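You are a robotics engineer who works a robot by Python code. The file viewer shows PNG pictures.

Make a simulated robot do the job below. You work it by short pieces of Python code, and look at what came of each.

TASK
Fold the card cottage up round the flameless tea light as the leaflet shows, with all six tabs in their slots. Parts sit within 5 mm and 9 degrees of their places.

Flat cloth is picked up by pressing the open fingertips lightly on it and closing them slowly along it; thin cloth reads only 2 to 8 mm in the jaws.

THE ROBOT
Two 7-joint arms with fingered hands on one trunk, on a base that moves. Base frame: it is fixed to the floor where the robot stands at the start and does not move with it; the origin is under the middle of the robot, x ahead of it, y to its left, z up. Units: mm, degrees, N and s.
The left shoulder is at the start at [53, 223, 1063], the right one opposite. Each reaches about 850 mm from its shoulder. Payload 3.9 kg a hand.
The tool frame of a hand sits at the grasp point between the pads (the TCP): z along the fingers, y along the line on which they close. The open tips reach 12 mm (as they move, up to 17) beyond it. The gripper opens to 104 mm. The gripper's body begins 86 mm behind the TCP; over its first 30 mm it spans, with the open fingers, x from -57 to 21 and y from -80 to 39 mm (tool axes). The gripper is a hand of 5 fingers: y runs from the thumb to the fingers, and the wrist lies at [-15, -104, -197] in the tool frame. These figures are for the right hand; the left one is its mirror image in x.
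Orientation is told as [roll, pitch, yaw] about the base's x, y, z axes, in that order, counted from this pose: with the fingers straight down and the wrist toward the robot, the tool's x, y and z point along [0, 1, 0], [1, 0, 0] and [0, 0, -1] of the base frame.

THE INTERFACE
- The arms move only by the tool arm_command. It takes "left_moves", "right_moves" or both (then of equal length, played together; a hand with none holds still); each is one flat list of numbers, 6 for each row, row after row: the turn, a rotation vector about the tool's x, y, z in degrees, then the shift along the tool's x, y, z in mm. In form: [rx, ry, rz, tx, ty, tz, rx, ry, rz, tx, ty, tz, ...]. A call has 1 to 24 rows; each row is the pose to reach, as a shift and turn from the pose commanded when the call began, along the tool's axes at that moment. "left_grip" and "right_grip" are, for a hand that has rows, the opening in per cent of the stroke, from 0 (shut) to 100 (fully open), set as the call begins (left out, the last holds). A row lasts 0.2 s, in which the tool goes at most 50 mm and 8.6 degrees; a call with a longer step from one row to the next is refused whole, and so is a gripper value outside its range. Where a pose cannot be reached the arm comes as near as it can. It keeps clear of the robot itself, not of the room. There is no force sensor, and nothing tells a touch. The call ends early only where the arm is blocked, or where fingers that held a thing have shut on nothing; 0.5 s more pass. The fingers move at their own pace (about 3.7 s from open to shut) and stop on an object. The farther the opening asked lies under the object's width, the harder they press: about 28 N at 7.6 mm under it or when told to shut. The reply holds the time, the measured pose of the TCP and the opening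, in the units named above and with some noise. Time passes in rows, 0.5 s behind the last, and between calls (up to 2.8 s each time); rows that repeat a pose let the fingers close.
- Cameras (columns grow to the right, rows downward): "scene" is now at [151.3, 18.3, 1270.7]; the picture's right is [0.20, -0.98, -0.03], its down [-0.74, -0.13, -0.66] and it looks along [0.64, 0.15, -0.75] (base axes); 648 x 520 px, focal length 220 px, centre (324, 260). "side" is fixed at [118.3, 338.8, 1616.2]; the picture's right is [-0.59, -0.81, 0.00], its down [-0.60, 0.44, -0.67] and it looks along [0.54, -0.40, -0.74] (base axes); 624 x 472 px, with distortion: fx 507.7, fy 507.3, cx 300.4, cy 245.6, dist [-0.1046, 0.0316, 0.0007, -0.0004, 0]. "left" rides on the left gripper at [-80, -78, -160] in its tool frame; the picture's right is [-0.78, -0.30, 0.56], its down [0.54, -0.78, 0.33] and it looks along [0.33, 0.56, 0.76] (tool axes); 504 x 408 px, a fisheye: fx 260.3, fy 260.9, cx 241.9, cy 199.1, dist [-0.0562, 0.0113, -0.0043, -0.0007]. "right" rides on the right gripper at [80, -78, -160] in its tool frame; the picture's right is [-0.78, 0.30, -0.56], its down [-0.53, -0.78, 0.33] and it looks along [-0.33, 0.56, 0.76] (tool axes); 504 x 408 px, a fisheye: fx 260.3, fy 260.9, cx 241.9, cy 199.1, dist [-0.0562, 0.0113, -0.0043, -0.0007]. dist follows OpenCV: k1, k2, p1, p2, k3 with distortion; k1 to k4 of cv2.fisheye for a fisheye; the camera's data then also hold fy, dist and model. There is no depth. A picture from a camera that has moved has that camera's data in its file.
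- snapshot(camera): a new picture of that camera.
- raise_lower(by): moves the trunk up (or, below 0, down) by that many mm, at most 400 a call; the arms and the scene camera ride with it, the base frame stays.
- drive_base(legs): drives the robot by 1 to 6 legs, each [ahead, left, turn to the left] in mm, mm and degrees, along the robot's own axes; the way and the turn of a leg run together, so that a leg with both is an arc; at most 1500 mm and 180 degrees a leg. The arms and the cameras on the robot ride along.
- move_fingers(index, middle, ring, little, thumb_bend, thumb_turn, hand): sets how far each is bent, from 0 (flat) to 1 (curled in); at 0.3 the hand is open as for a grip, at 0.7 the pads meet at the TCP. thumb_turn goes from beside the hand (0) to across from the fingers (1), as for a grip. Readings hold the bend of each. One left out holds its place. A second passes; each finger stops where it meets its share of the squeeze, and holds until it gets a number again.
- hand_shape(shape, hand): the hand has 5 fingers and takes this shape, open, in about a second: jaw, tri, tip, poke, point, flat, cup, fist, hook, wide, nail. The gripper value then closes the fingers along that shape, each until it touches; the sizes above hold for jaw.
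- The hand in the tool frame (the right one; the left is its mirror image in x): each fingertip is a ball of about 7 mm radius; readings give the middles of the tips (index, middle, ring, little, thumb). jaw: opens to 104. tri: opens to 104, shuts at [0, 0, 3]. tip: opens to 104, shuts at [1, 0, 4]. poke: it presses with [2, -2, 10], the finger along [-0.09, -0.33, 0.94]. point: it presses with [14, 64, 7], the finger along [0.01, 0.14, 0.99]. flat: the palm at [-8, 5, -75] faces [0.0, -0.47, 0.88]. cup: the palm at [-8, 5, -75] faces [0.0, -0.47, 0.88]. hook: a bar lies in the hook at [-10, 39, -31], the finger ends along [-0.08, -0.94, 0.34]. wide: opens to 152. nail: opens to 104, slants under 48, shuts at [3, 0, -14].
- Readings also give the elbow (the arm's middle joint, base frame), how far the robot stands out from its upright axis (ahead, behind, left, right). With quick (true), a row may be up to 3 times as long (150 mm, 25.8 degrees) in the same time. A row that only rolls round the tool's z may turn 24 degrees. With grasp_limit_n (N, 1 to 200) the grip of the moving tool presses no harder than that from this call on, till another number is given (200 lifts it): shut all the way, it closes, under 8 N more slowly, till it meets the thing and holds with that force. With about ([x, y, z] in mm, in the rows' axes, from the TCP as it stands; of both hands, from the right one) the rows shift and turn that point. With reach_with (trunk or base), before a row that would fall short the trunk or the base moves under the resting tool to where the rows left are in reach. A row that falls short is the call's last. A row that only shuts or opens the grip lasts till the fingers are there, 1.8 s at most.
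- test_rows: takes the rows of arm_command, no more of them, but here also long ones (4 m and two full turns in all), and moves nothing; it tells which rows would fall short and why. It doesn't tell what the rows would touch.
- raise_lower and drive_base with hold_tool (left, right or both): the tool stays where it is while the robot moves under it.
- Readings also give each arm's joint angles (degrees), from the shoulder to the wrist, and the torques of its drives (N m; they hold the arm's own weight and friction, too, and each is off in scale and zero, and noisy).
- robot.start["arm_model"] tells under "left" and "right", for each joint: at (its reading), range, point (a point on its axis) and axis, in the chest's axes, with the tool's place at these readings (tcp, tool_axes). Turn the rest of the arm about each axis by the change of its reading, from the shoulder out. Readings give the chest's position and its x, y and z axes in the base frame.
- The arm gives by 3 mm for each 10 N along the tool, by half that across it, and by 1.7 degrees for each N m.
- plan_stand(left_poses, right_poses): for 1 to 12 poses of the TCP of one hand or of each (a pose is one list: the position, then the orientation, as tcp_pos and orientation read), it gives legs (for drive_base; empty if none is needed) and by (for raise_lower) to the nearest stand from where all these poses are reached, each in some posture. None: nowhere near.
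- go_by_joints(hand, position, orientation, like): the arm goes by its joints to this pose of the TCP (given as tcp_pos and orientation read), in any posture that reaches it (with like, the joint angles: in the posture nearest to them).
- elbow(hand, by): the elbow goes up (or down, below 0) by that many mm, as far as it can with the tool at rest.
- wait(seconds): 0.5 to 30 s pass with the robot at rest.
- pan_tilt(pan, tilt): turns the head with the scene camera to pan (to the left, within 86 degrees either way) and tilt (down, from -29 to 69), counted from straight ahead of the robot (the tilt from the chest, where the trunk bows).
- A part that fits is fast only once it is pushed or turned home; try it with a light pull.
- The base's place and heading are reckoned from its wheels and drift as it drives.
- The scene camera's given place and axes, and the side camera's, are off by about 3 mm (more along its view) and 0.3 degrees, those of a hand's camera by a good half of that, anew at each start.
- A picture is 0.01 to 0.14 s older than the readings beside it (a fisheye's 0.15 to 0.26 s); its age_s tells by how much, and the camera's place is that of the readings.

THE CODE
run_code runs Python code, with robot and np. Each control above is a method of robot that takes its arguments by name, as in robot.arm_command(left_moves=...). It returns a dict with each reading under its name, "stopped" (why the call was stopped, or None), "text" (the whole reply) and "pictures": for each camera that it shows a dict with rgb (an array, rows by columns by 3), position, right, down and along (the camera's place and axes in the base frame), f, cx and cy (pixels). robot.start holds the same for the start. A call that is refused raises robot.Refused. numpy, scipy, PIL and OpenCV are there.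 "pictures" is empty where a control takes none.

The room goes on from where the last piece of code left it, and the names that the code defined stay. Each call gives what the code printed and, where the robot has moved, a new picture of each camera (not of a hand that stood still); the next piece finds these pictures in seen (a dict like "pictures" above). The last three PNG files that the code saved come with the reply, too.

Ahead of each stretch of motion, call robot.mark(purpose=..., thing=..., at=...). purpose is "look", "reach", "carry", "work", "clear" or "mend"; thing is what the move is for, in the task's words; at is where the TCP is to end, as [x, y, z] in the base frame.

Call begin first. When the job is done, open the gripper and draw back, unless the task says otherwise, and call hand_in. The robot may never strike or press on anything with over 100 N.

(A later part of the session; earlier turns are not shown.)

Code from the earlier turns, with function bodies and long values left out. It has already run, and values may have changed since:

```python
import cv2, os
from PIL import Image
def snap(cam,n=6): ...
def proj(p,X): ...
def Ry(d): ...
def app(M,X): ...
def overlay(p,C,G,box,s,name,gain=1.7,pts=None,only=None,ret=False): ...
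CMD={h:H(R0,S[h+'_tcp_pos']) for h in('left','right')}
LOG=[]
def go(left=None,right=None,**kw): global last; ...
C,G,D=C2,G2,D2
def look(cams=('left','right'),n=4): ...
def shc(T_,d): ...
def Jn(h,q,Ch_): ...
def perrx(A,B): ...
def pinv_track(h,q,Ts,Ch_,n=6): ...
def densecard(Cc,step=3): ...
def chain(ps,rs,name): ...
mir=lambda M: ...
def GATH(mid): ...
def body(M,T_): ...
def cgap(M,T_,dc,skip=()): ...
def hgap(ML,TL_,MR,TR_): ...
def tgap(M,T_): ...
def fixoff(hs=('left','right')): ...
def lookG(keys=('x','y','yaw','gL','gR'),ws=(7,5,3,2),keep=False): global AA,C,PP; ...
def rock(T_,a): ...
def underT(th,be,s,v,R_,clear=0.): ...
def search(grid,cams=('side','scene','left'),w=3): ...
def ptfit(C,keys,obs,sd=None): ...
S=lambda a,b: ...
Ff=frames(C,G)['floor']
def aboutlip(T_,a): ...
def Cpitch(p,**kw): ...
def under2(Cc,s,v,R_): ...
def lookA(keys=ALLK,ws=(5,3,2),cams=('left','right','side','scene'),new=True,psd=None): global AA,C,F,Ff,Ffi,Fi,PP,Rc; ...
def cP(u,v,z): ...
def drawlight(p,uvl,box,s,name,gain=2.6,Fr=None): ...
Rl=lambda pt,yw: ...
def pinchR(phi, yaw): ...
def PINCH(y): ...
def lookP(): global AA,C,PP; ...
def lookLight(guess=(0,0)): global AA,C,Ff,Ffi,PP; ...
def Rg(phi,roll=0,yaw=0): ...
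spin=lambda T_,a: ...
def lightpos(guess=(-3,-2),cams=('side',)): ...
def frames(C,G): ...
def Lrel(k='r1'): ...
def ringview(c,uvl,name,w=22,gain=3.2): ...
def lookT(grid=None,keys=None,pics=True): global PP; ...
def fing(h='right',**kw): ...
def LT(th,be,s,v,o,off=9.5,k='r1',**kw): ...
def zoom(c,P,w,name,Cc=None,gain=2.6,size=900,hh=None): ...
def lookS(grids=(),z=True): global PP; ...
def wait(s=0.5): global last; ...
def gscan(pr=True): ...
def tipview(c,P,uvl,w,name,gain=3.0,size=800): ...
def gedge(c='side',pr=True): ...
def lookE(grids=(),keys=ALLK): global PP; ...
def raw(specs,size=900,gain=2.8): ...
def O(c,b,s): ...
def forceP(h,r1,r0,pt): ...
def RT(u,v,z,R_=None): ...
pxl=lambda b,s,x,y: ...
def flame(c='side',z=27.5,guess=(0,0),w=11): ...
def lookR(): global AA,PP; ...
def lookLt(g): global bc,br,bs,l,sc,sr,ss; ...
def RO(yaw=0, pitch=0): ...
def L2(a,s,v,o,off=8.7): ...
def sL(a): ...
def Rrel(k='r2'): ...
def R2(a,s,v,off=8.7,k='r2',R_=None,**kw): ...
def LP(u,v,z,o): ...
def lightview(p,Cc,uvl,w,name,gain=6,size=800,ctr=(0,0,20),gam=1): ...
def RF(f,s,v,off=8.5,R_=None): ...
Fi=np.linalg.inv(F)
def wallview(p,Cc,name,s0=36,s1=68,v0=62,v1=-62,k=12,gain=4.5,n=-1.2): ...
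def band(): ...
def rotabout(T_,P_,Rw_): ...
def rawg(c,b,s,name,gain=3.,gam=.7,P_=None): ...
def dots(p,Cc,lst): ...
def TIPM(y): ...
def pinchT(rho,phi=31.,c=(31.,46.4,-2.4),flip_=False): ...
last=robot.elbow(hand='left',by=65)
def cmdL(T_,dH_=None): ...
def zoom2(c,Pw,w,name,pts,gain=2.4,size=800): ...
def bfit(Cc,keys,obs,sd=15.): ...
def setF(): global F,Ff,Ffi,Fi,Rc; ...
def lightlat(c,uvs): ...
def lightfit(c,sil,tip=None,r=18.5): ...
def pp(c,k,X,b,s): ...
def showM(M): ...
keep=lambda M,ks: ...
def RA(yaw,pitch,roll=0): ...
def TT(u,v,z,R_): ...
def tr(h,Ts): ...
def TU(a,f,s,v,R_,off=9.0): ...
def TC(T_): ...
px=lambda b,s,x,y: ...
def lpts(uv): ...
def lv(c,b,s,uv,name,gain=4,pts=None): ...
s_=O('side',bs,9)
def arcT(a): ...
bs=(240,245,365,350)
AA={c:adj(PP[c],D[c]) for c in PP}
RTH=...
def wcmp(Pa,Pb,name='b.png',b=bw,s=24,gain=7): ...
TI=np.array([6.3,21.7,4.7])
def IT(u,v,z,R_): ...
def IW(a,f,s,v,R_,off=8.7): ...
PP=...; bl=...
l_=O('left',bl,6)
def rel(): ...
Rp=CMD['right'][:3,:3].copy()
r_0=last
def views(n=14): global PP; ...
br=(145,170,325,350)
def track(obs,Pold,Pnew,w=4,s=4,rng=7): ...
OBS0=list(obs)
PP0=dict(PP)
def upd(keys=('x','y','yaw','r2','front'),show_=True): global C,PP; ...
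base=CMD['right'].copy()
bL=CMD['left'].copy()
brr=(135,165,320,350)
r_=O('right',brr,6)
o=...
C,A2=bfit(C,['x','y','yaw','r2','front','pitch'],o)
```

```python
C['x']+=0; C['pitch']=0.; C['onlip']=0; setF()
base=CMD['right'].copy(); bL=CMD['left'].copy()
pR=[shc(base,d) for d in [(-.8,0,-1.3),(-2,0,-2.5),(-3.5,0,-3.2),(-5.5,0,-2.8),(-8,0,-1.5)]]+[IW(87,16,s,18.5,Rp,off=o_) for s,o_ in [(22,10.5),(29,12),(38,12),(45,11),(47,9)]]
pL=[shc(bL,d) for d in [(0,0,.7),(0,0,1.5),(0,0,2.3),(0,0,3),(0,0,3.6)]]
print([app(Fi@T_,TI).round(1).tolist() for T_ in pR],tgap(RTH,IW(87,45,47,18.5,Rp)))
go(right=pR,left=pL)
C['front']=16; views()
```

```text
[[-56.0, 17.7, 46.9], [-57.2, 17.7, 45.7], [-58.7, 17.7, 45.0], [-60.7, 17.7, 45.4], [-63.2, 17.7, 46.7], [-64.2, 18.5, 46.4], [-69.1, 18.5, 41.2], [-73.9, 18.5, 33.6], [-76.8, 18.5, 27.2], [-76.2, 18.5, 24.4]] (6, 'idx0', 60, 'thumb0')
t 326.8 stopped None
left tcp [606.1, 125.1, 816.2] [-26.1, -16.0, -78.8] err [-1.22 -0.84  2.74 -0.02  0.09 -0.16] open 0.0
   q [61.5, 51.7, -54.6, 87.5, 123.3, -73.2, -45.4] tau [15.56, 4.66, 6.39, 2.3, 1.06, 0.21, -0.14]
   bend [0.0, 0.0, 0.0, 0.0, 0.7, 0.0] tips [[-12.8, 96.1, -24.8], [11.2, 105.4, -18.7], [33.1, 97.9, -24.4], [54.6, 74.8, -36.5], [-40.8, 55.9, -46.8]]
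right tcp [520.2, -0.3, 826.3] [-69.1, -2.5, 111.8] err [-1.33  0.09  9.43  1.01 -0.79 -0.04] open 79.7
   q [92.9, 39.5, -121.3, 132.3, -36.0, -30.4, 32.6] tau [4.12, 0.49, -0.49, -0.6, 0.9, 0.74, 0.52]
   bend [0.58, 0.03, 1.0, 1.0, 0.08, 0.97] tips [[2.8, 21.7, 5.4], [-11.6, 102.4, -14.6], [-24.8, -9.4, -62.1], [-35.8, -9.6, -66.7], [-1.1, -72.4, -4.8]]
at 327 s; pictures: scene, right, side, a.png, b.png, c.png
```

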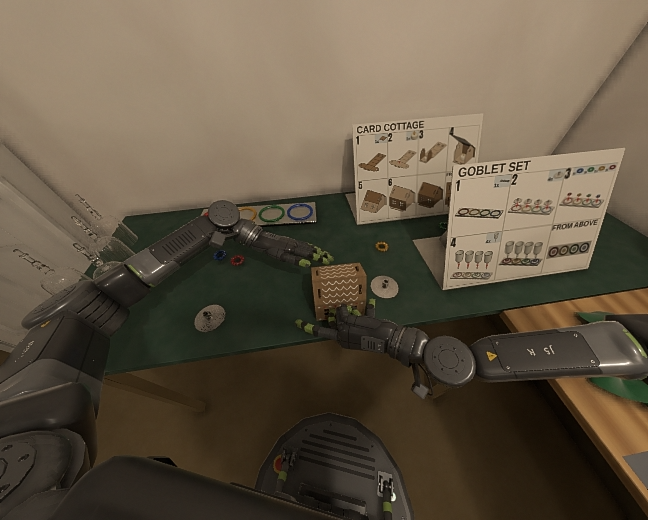

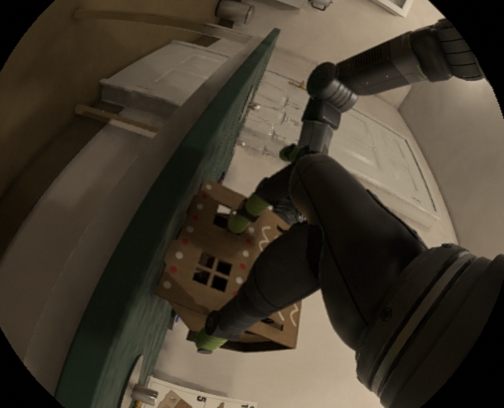

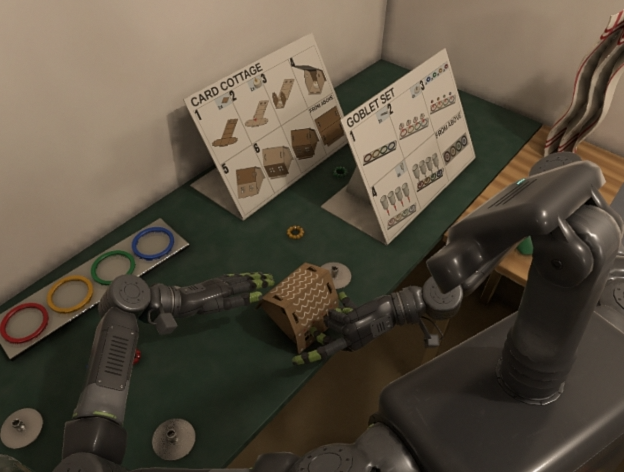

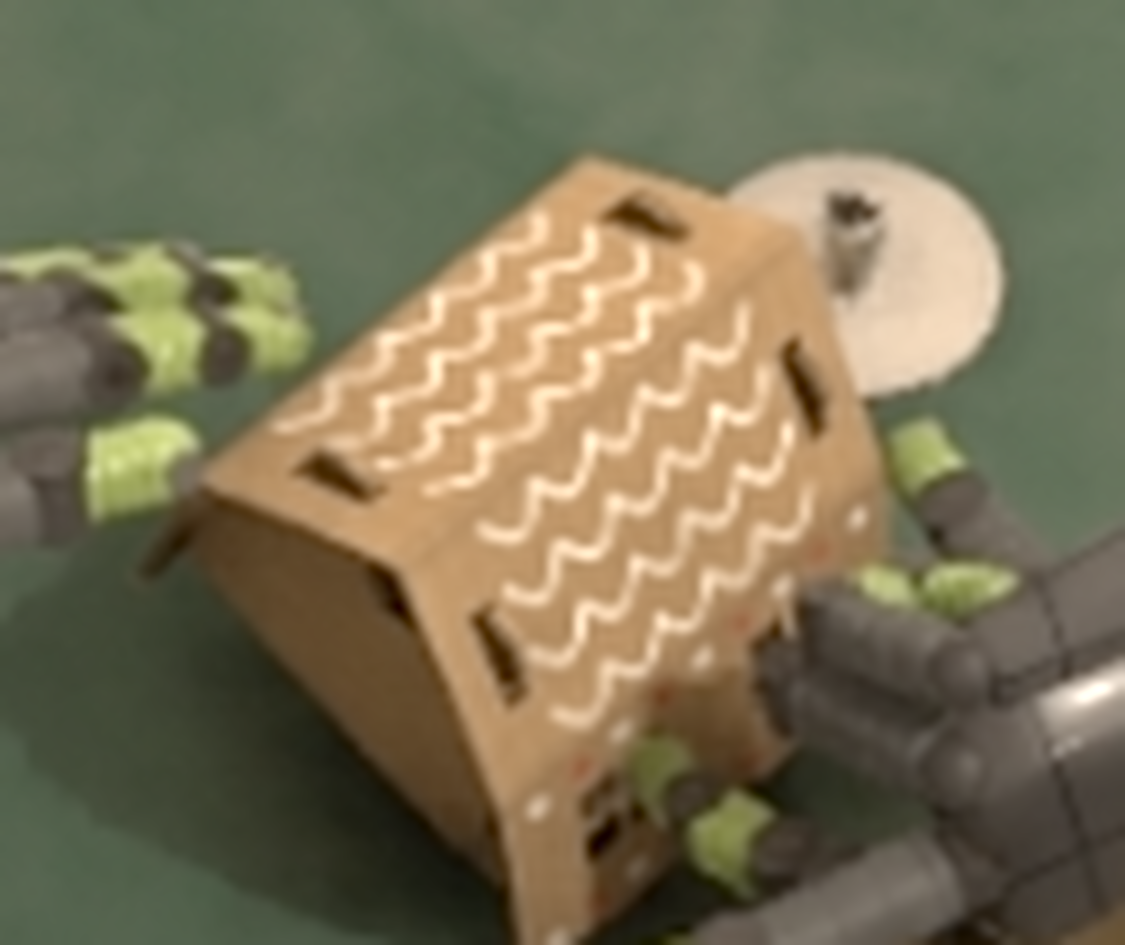

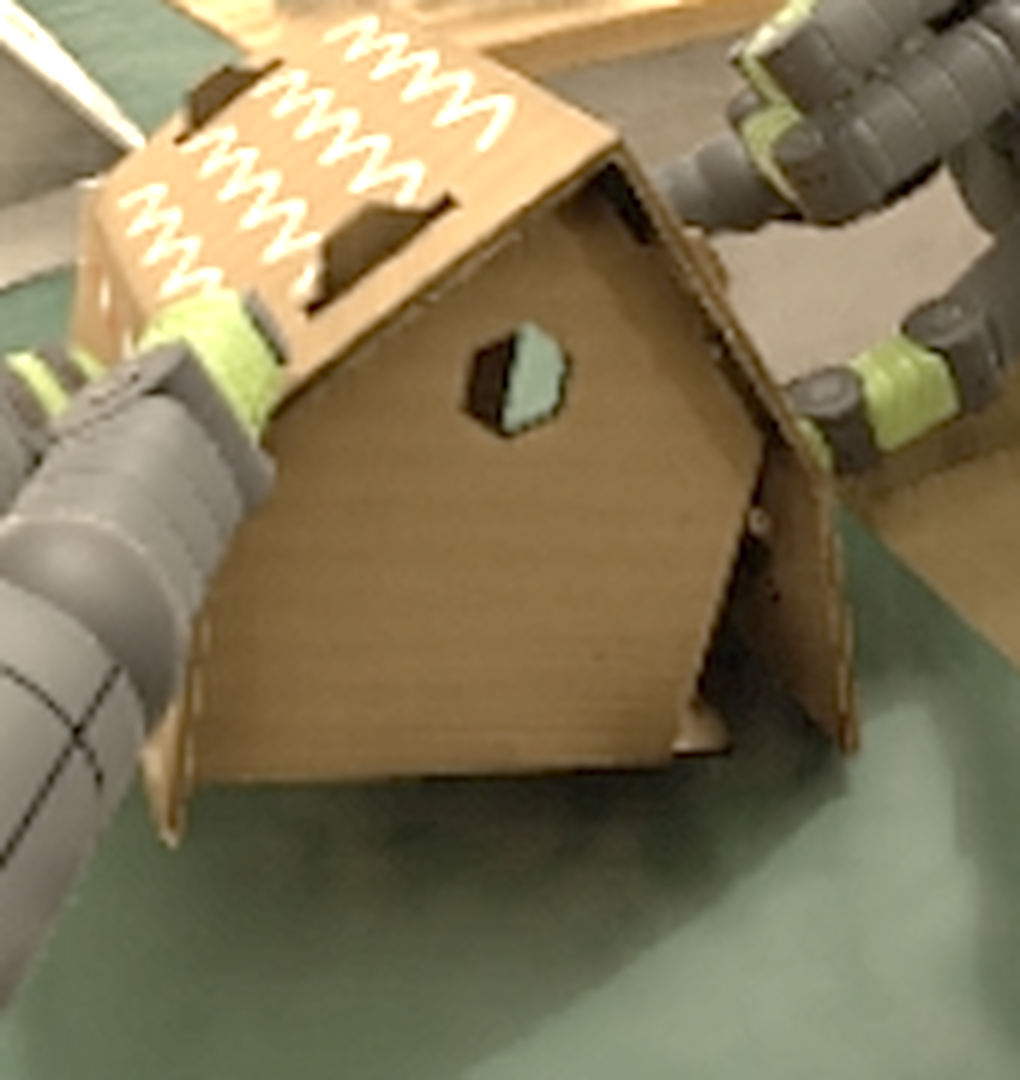

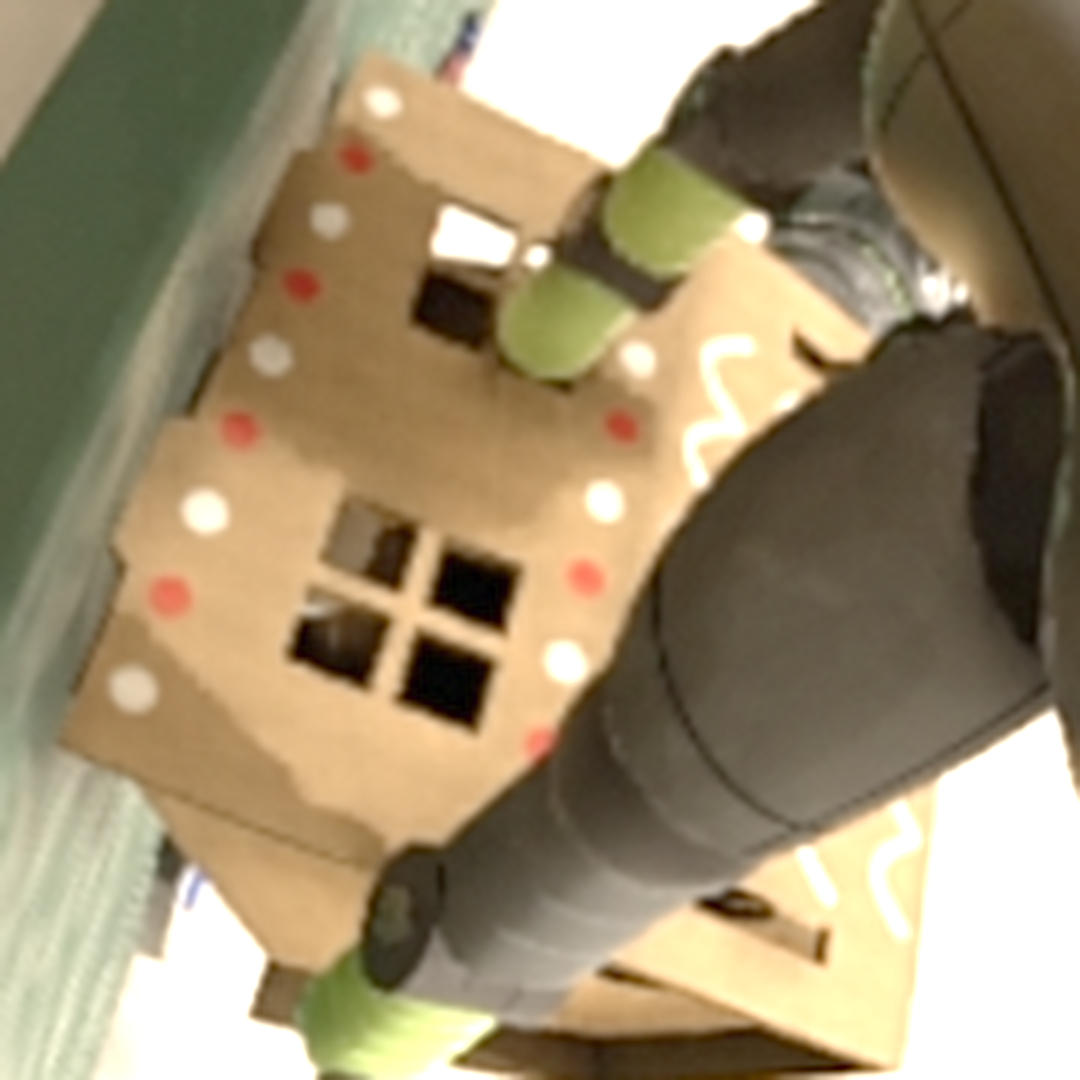

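```python
r_=O('right',br,6)
o=[s_('front',(6.7,v,-1.2),x,y) for v,x,y in [(48.3,539,805),(0,702,657),(-48.3,858,517)]]+[s_('r2',(0,-57.5,-1.2),800,231),s_('r2',(0,57.5,-1.2),400,566),s_('r1',(0,57.5,-1.2),198,487),s_('r1',(0,-57.5,-1.2),585,152),s_('back',(0,57.5,0),145,581)]
o+=[l_('floor',(-56.5,44.2,1.2),730,748),l_('back',(0,57.5,0),170,845),l_('gL',(65.3,0,-1.2),516,381),l_('front',(58.6,57.5,0),850,752),l_('r2',(0,57.5,0),618,140)]
o+=[r_('front',(52.8,v,-1.2),x,y) for v,x,y in [(48.3,383,102),(24.2,330,219),(0,271,355),(-24.2,205,511),(-48.3,134,690)]]
o+=[r_('front',(6.7,v,-1.2),x,y) for v,x,y in [(24.2,637,358),(0,605,500),(-24.2,566,661)]]
o+=[r_('back',(0,-57.5,0),251,1016),r_('r2',(0,-57.5,-1.2),898,1068)]
C['onlip']=1;C['pitch']=-20.
C,A2=bfit(C,['x','y','yaw','r2','front','pitch'],o); setF(); AA.update(A2); rel(); print(forceP('right',last,r_0,TI))
print('tab tip',app(Fi,app(frames(C,G)['front'],[61.3,0,0])).round(1),'lip',app(Fi,app(Ff,[-56.5,0,0])).round(1))
PP['right']=snap('right',30); bq=(185,240,245,300); rawg('right',bq,15,'a.png',gain=6,gam=.6)
AA['right']=dict(AA['right'],rgb=PP['right']['rgb']); lv('right',bq,15,(0,0),'b.png',gain=7)
```

```text
{'x': 587.8, 'y': 16.0, 'yaw': 11.0, 'r2': 89.2, 'front': 18.7, 'pitch': -21.2} [ 0.2  0.1  0.2 -0.1 -0.  -0.4  0.1 -0.6  0.3  0.6 -0.5 -0.9  0.   0.3 -0.7  0.4  0.3 -0.1 -0.  -1.1  0.5  1.   0.4  0.3 -0.7 -0.3  0.  -0.   0.1  0.1  0.
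  0.2  0.   0.3 -0.1 -0.2  0.3 -0.2 -0.1 -0.  -0.3  0.1 -0.  -0.3  0.2 -0.1]
R idx on wall [21.4 20.7 -6.7] card [-72.6  20.7  40.5] cmd [-70.4  18.5  24.4]
L tips in r1 [[-13.6, 17.2, -2.0], [-36.1, 3.8, 2.1], [-58.9, 9.7, -1.1], [8.5, 64.7, -13.7]]
(array([ 1.1,  0.5, 12.4]), array([0.9, 1.5, 0.8]))
tab tip [-70.1   0.    0.1] lip [-52.7   0.    0. ]
at 327 s; pictures: a.png, b.png
```

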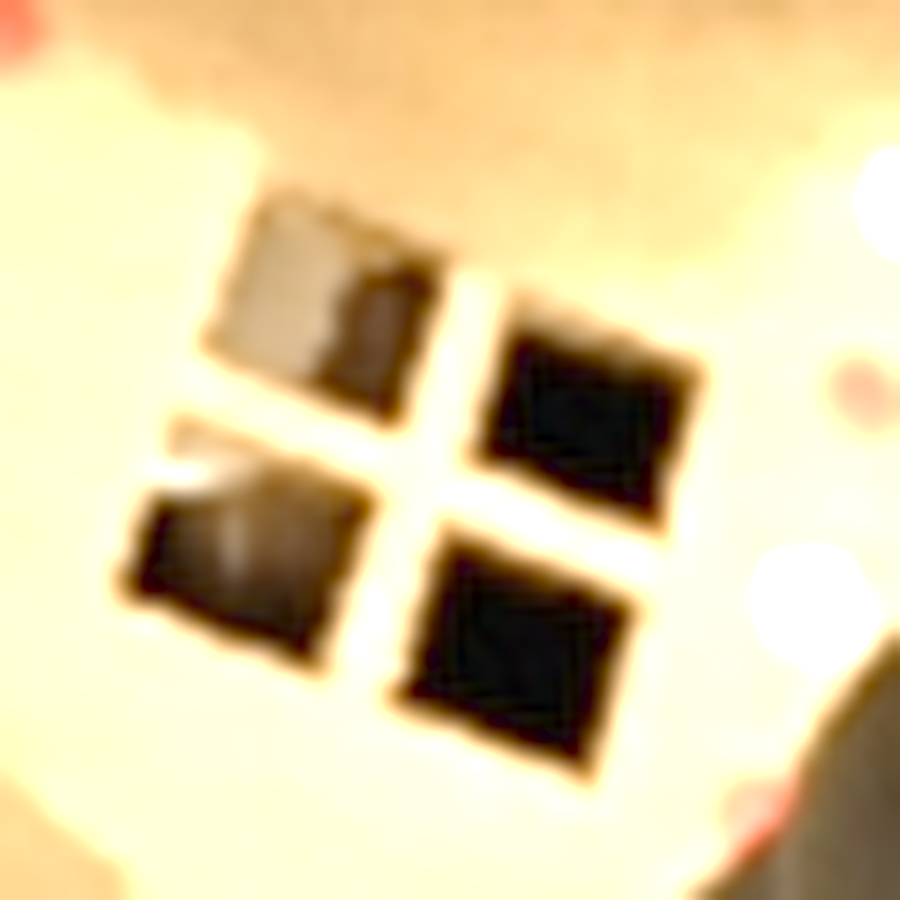

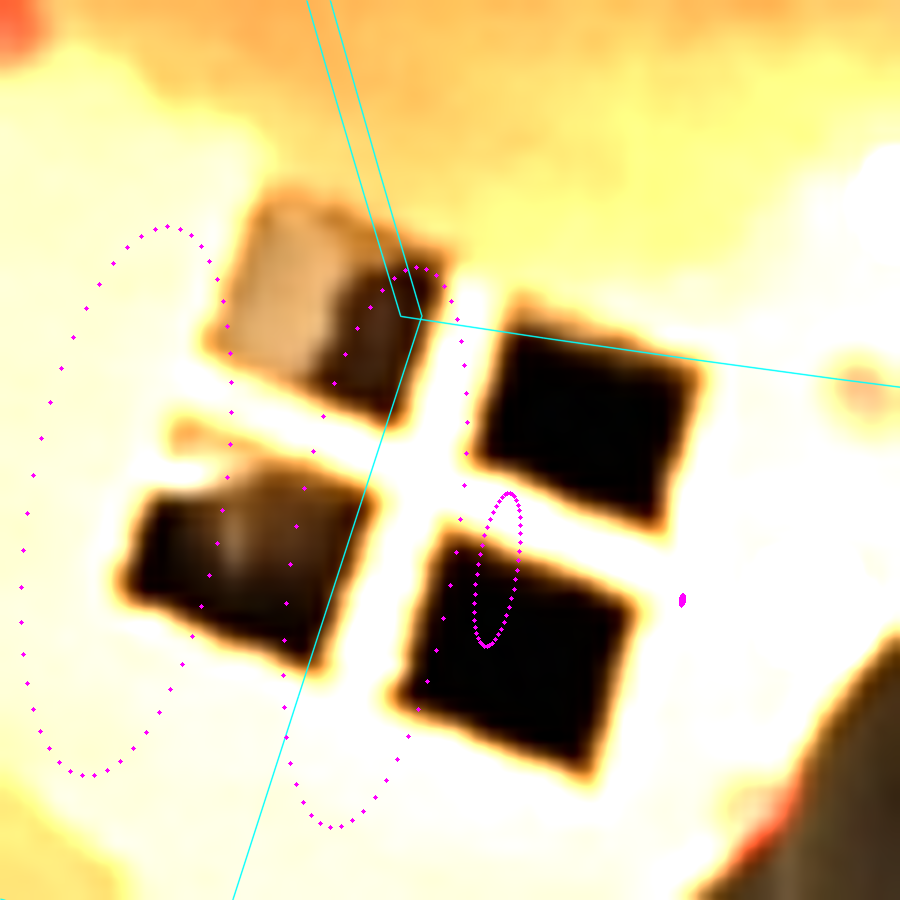

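```python
piv=np.array([-53.1,0,-1.2]); p0=np.array([-72.6,18.5,40.5])
def arcP(a,pre): p=piv+Ry(a)@(p0-piv); return IT(p[0],p[1],p[2]-pre,Rp)
pR=[arcP(0,8),arcP(0,4.5),arcP(2,4),arcP(6,4),arcP(10.5,4),arcP(14.5,3.5),arcP(17.5,3),arcP(19.5,2),arcP(20,0.5)]
e=pR[-1]; pR+=[shc(e,(-2,0,2.5)),shc(e,(-6,0,6)),shc(e,(-12,0,10))]
bL=CMD['left'].copy(); pL=[shc(bL,d) for d in [(6,1,5),(12,2,16),(12,2,28),(9,2,37),(5,2,42),(2,2,44)]]
robot.mark(purpose='mend',thing='card cottage',at=pR[-1][:3,3].tolist())
go(right=pR,left=pL)
bl=(170,90,370,290); br=(115,150,315,350)
PP=look(('left','right','side','scene'),14)
rawg('side',bs,9,'a.png',gain=1.8,gam=.75); rawg('left',bl,5,'b.png',gain=2.4,gam=.65); rawg('right',br,5,'c.png',gain=3.5,gam=.6)
```

```text
t 330.2 stopped None
left tcp [607.2, 125.3, 860.9] [-26.1, -16.0, -78.8] err [-1.7  -2.98  3.44 -0.02  0.09 -0.16] open 0.0
   q [65.1, 52.7, -52.6, 89.8, 124.2, -75.6, -40.2] tau [14.8, 5.12, 6.44, 2.55, 1.01, 0.43, -0.08]
   bend [0.0, 0.0, 0.0, 0.0, 0.7, 0.0] tips [[-12.8, 96.1, -24.8], [11.2, 105.4, -18.7], [33.1, 97.9, -24.4], [54.6, 74.8, -36.5], [-40.8, 55.9, -46.8]]
right tcp [526.4, -0.4, 843.5] [-68.2, -1.9, 111.6] err [ 0.94 -0.76  0.18  0.12 -0.18 -0.2 ] open 80.4
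   q [98.1, 39.1, -121.6, 133.9, -29.6, -30.3, 31.3] tau [9.15, -1.14, 5.0, 1.66, -0.65, -0.16, 0.2]
   bend [0.58, 0.03, 1.0, 1.0, 0.08, 0.97] tips [[5.9, 21.4, 5.0], [-11.6, 102.4, -14.6], [-24.8, -9.4, -62.1], [-35.8, -9.6, -66.7], [-1.1, -72.4, -4.8]]
at 330 s; pictures: scene, right, left, side, a.png, b.png, c.png
```

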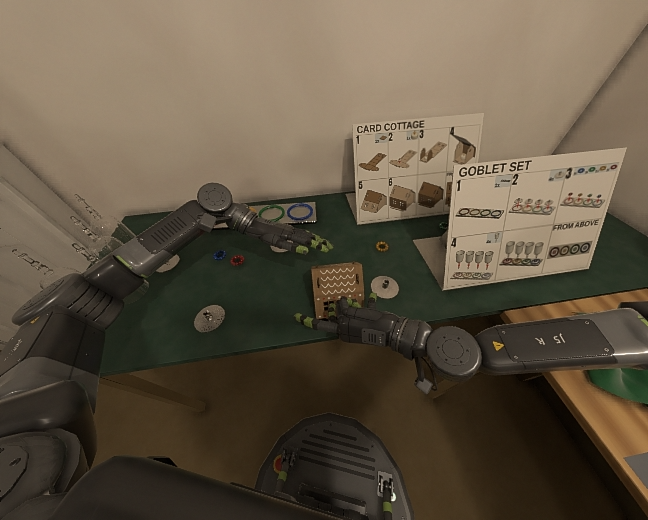

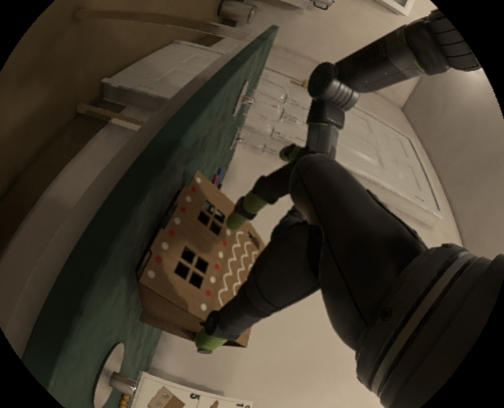

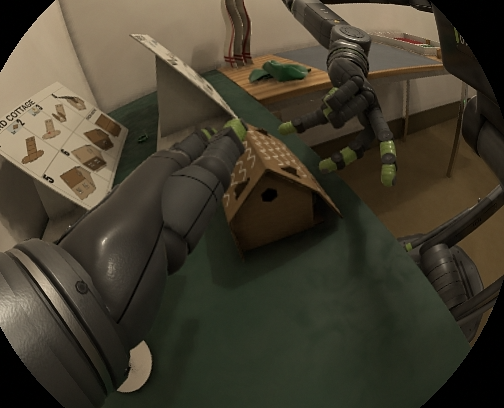

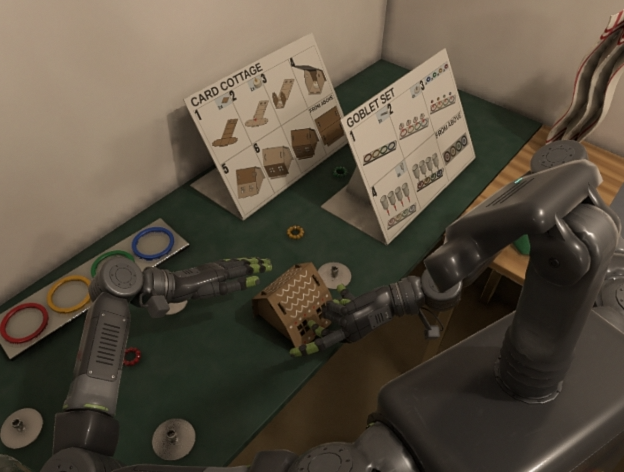

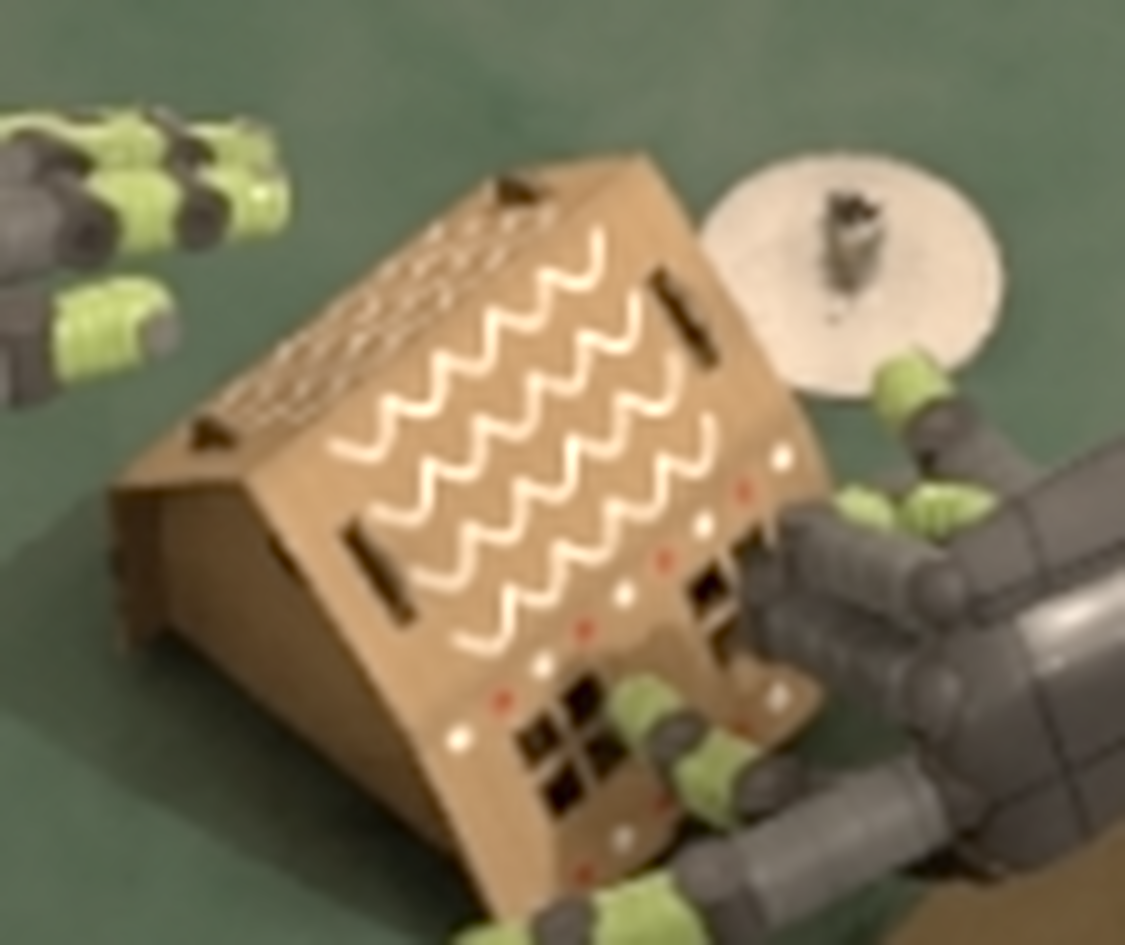

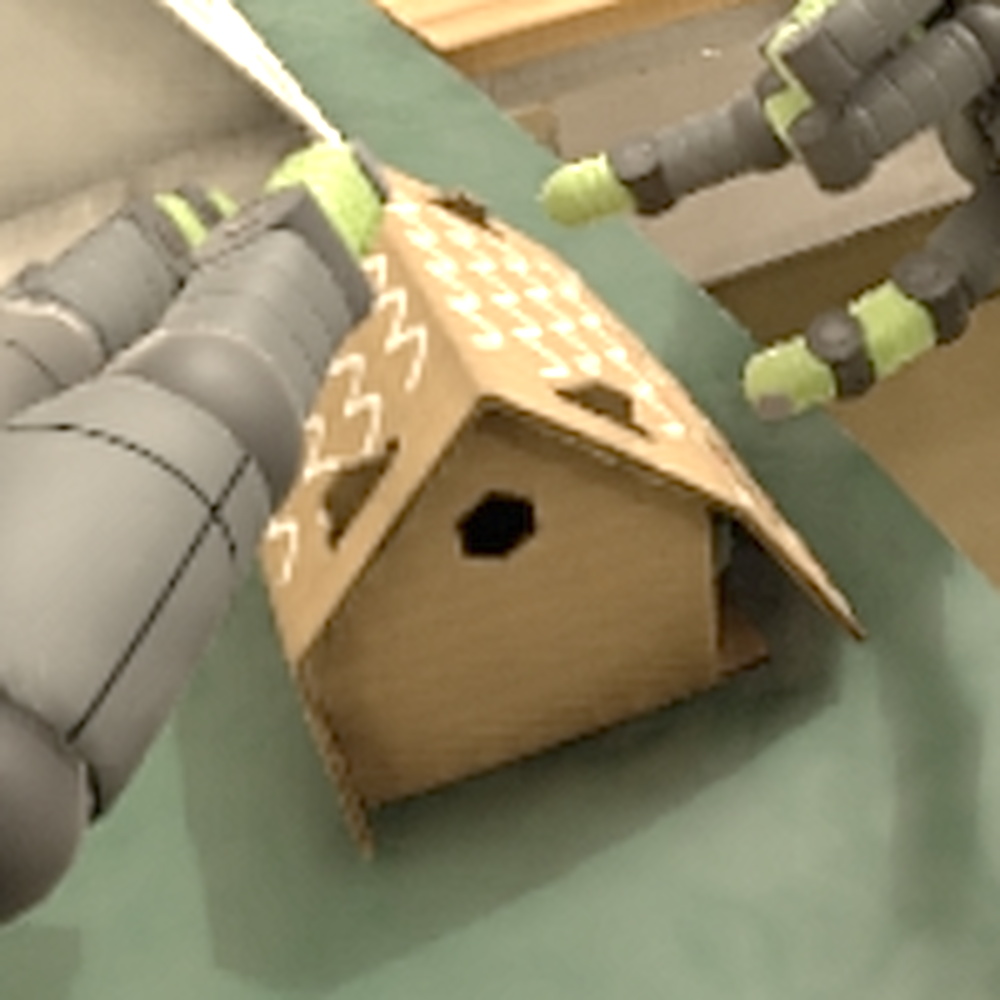

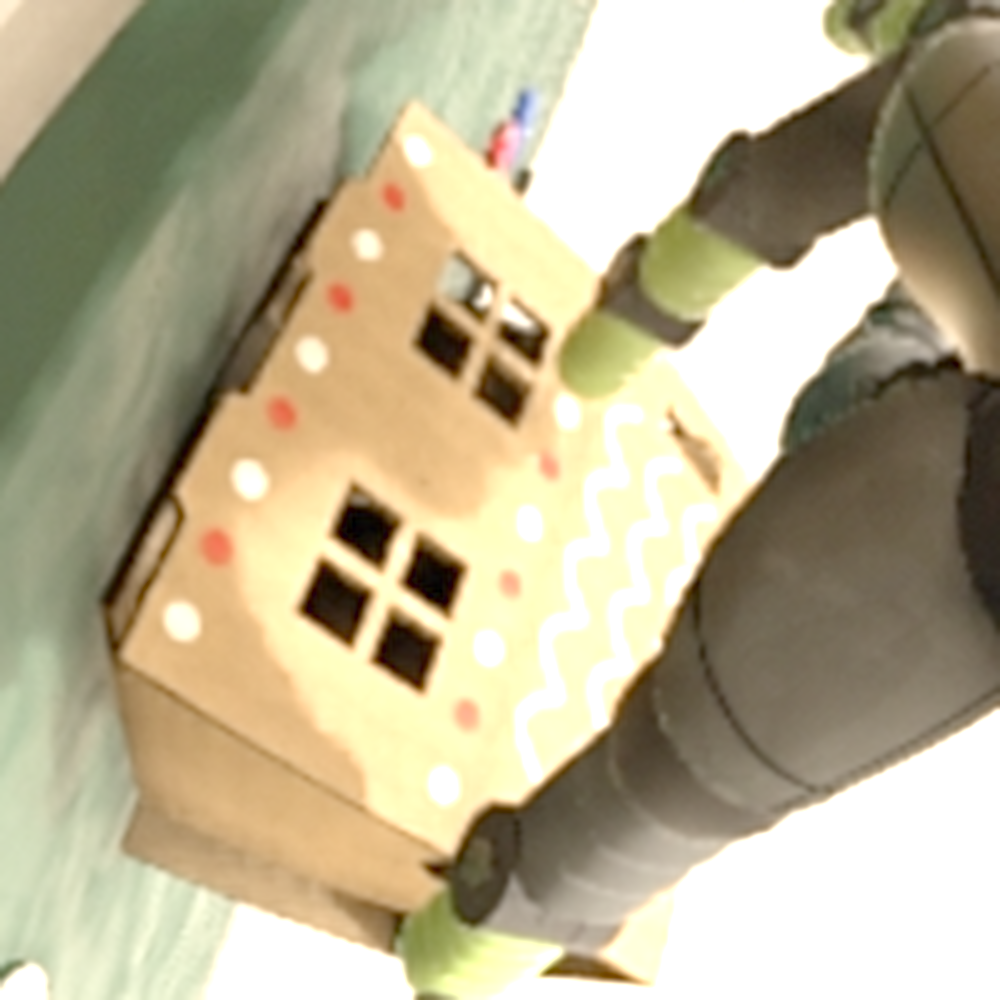

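```python
l_=O('left',bl,5); r_=O('right',br,5)
o=[s_('front',(6.7,v,-1.2),x,y) for v,x,y in [(48.3,459,738),(24.2,543,665),(0,625,594),(-24.2,704,525),(-48.3,782,458)]]+[s_('front',(52.8,24.2,-1.2),623,837),s_('front',(52.8,-24.2,-1.2),778,696),s_('r2',(0,-57.5,-1.2),645,152),s_('r2',(0,57.5,-1.2),246,478),s_('r1',(0,57.5,-1.2),108,488),s_('back',(0,57.5,0),128,652)]
o+=[l_('floor',(-56.5,44.2,1.2),768,655),l_('back',(0,57.5,0),368,858),l_('gL',(65.3,0,-1.2),497,524),l_('front',(58.6,57.5,0),863,636),l_('r2',(0,57.5,0),482,394),l_('r1',(0,57.5,0),296,668)]
o+=[r_('front',(52.8,v,-1.2),x,y) for v,x,y in [(48.3,416,151),(24.2,368,244),(0,312,354),(-24.2,250,479),(-48.3,182,621)]]
o+=[r_('front',(6.7,v,-1.2),x,y) for v,x,y in [(24.2,566,411),(0,530,523),(-24.2,489,647),(-48.3,443,785)]]
o+=[r_('back',(0,-57.5,0),122,850),r_('r2',(0,-57.5,-1.2),654,983),r_('floor',(-56.5,-44.2,0),105,605),r_('floor',(-56.5,44.2,0),326,199)]
C['onlip']=0;C['pitch']=0.
PP['left']=snap('left',40); PP['right']=snap('right',40)
C,A2=bfit(C,['x','y','yaw','r2','front'],o); setF(); AA.update(A2); rel()
rawg('right',(145,195,235,295),10,'a.png',gain=12,gam=.7)
rawg('left',(255,170,350,235),12,'b.png',gain=9,gam=.7)
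rawg('side',(290,295,335,345),20,'c.png',gain=5,gam=.7)
```

```text
{'x': 592.9, 'y': 16.1, 'yaw': 10.4, 'r2': 90.0, 'front': 15.1} [ 0.  -0.1 -0.1 -0.1 -0.1 -0.2 -0.1 -0.3 -0.1 -0.4  0.1 -0.   0.2 -0.2  0.2  0.5  0.1  0.5 -0.4 -0.2 -0.   0.3  0.3 -0.6  0.3 -0.9  0.4  1.  -0.3  0.5 -0.3
 -0.2 -0.3 -0.   0.4  0.2  0.2  0.3  0.2  0.1  0.2  0.3  0.4  0.2 -0.   0.1 -0.2  0.1 -0.2  0.2  0.  -0.1  0.1 -0.4  0.5  0.3 -0.4 -1.  -1.1 -0.5]
R idx on wall [ 19.1  18.7 -22.8] card [-73.4  18.7  55.3] cmd [-71.5  18.6  50.9]
L tips in r1 [[58.5, 19.9, -41.3], [36.0, 6.7, -45.7], [15.9, 12.8, -56.8], [83.6, 67.3, -43.8]]
at 330 s; pictures: a.png, b.png, c.png
```

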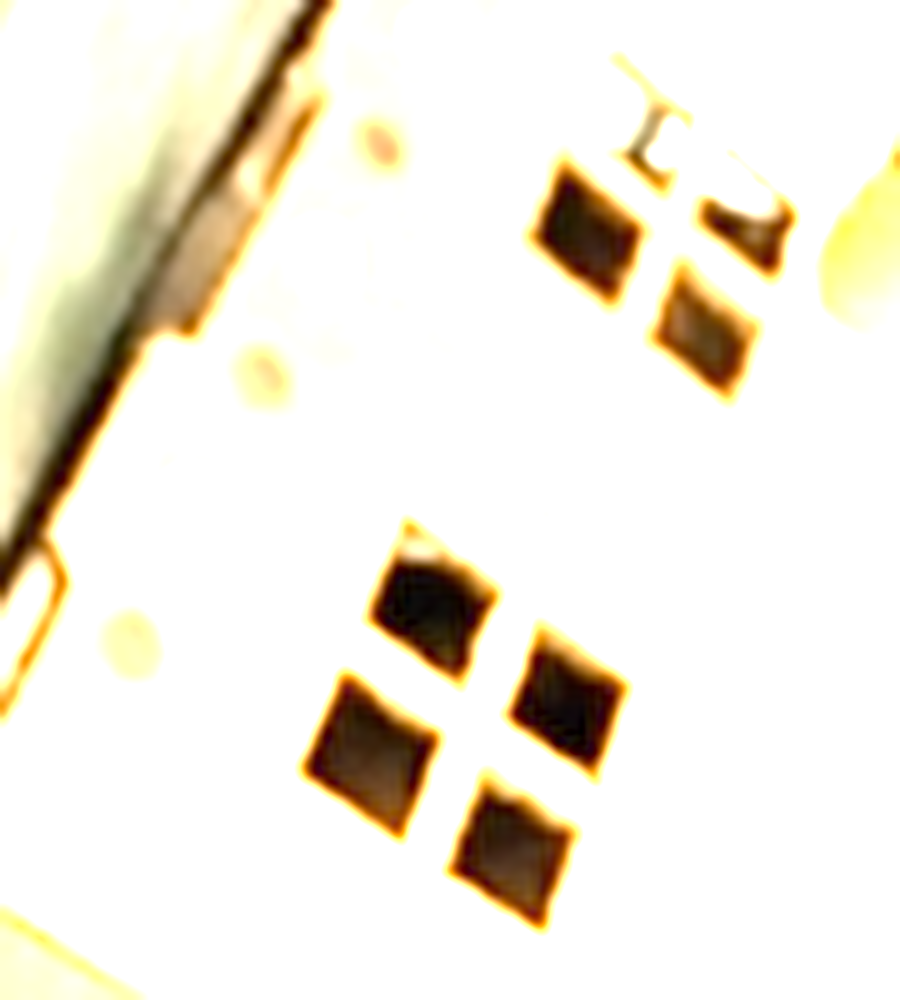

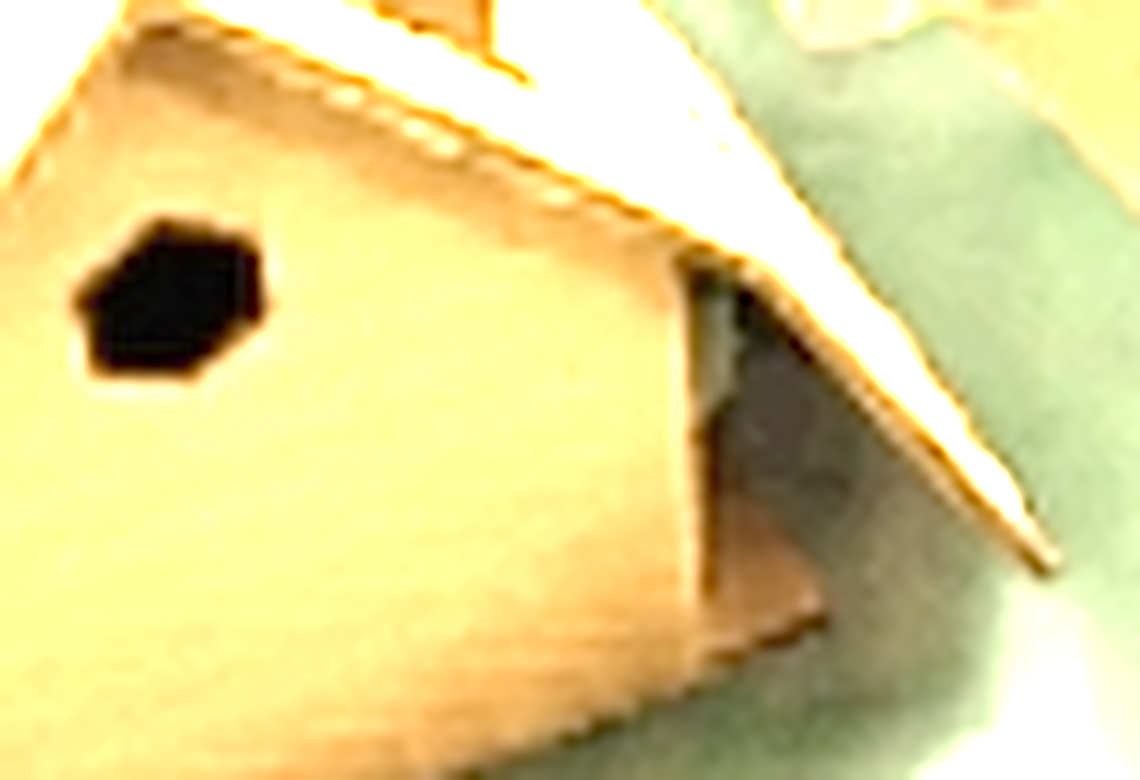

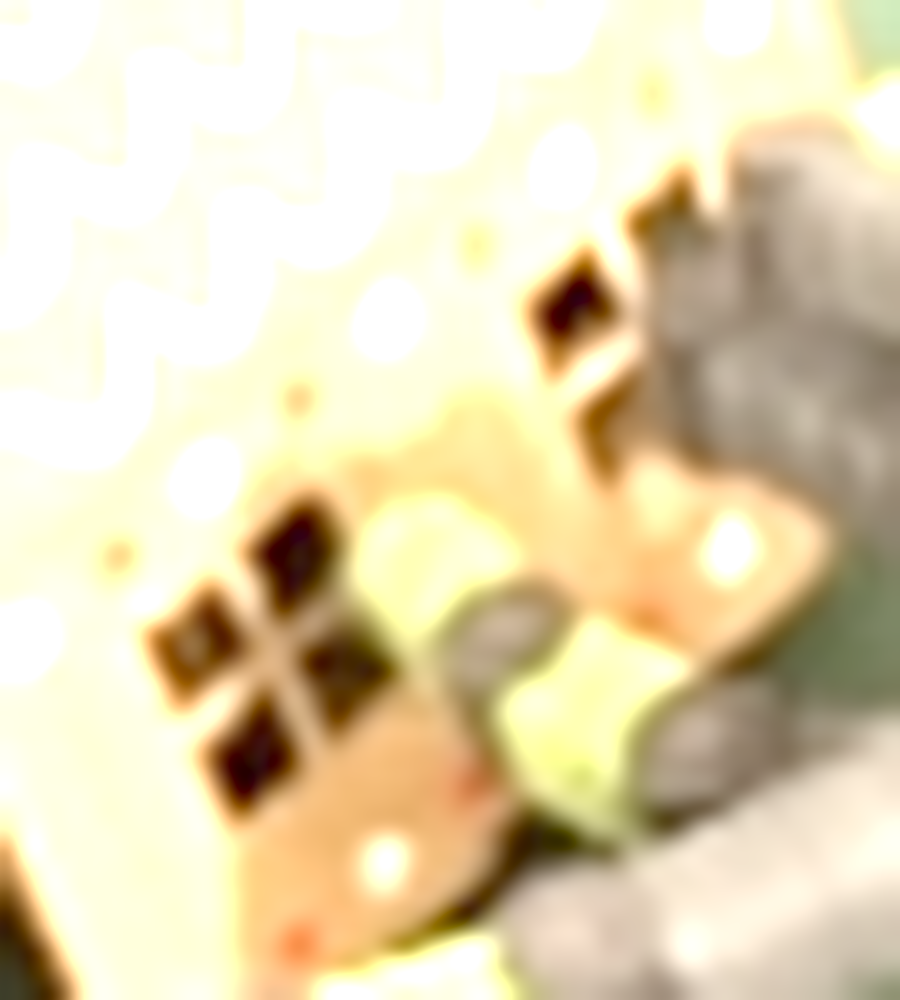

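```python
for r,cm in LOG:
    if 268<r['time']<295:
        print(r['time'],r['left_tcp_pos'],r['left_orientation'],'open',r['left_opening'],r['left_bend'][0],r['left_bend'][4],r['left_fingertips'][0],r['left_fingertips'][4],'| R',r['right_tcp_pos'])
        t_=r['text']; i=t_.find(' N'); 
        import re
        m=re.findall(r'[^.\n]*(?:limit|squeez|holds)[^\n]*',t_); 
        if m: print('     ',m[0][:200])
lightfit('left',[(px((255,170),12,740,330),-1)]); lightfit('right',[],tip=px((145,195),10,450,560))
```

```text
268.5 [603.2, 146.6, 811.9] [-38.3, -20.4, -86.5] open 0.1 0.0 0.7 [-10.7, 100.6, -28.9] [-41.2, 55.5, -47.0] | R [538.3, 33.2, 803.3]
270.8 [627.2, 147.9, 828.5] [-37.4, -17.2, -90.9] open 96.1 0.08 0.32 [-9.8, 87.4, -15.9] [-40.8, 57.7, -47.2] | R [505.3, 34.8, 811.4]
273.0 [588.6, 147.5, 895.2] [17.8, -40.0, -120.3] open 0.0 0.0 0.32 [-11.8, 95.6, -24.5] [-40.8, 57.7, -47.2] | R [486.5, 30.6, 816.4]
289.8 [567.3, 95.4, 870.5] [49.2, -39.7, -140.7] open 31.8 0.59 0.56 [-0.1, 20.6, 3.9] [-0.3, -23.3, 3.3] | R [486.6, 30.5, 816.5]
290.7 [567.5, 93.3, 867.5] [48.6, -39.0, -139.5] open 20.8 0.63 0.62 [-1.3, 15.2, 4.5] [-0.7, -16.0, 3.2] | R [486.7, 30.4, 816.3]
292.0 [567.2, 92.6, 868.6] [48.9, -39.1, -139.8] open 5.0 0.71 0.68 [-1.7, 5.3, 2.2] [-0.8, -6.2, 0.7] | R [486.5, 30.5, 816.4]
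294.4 [566.5, 95.6, 877.7] [48.2, -38.9, -139.2] open 55.1 0.49 0.48 [0.4, 33.8, 4.6] [0.1, -35.7, 3.4] | R [470.6, 24.2, 824.6]
  n [ 0.91 -0.41] offset -43.78
  n [-0.5   0.86] offset 18.35
at 330 s; pictures: none, as the robot has not moved
```

```python
def lv2(c,b,s,uv,name,gain=4,gam=.7,only=('floor','gL','front')):
    a=cv2.resize(AA[c]['rgb'][b[1]:b[3],b[0]:b[2]].astype(np.float32),None,fx=s,fy=s,interpolation=cv2.INTER_CUBIC); a=(255*np.clip(a*gain/255,0,1)**gam).astype(np.uint8)
    a2=overlay(AA[c],C,G,b,s,name,gain*1.3,ret=True,only=only)
    for u_ in (proj(AA[c],lpts(uv))-b[:2]+.5)*s-.5: cv2.circle(a2,(int(u_[0]),int(u_[1])),2,(255,0,255),-1)
    Image.fromarray(np.hstack([a,a2])).save(name)
PP['side']=snap('side',40); AA['side']=dict(AA['side'],rgb=PP['side']['rgb'])
lv2('left',(290,165,350,230),13,(-45,0),'a.png',gain=7)
lv2('right',(135,190,235,300),8,(-45,0),'b.png',gain=6)
lv2('side',(290,300,330,345),20,(-45,0),'c.png',gain=3)
print(app(Fi,np.array(AA['left']['position'])))
```

```text
[ 32.63 226.66 224.12]
at 330 s; pictures: a.png, b.png, c.png
```

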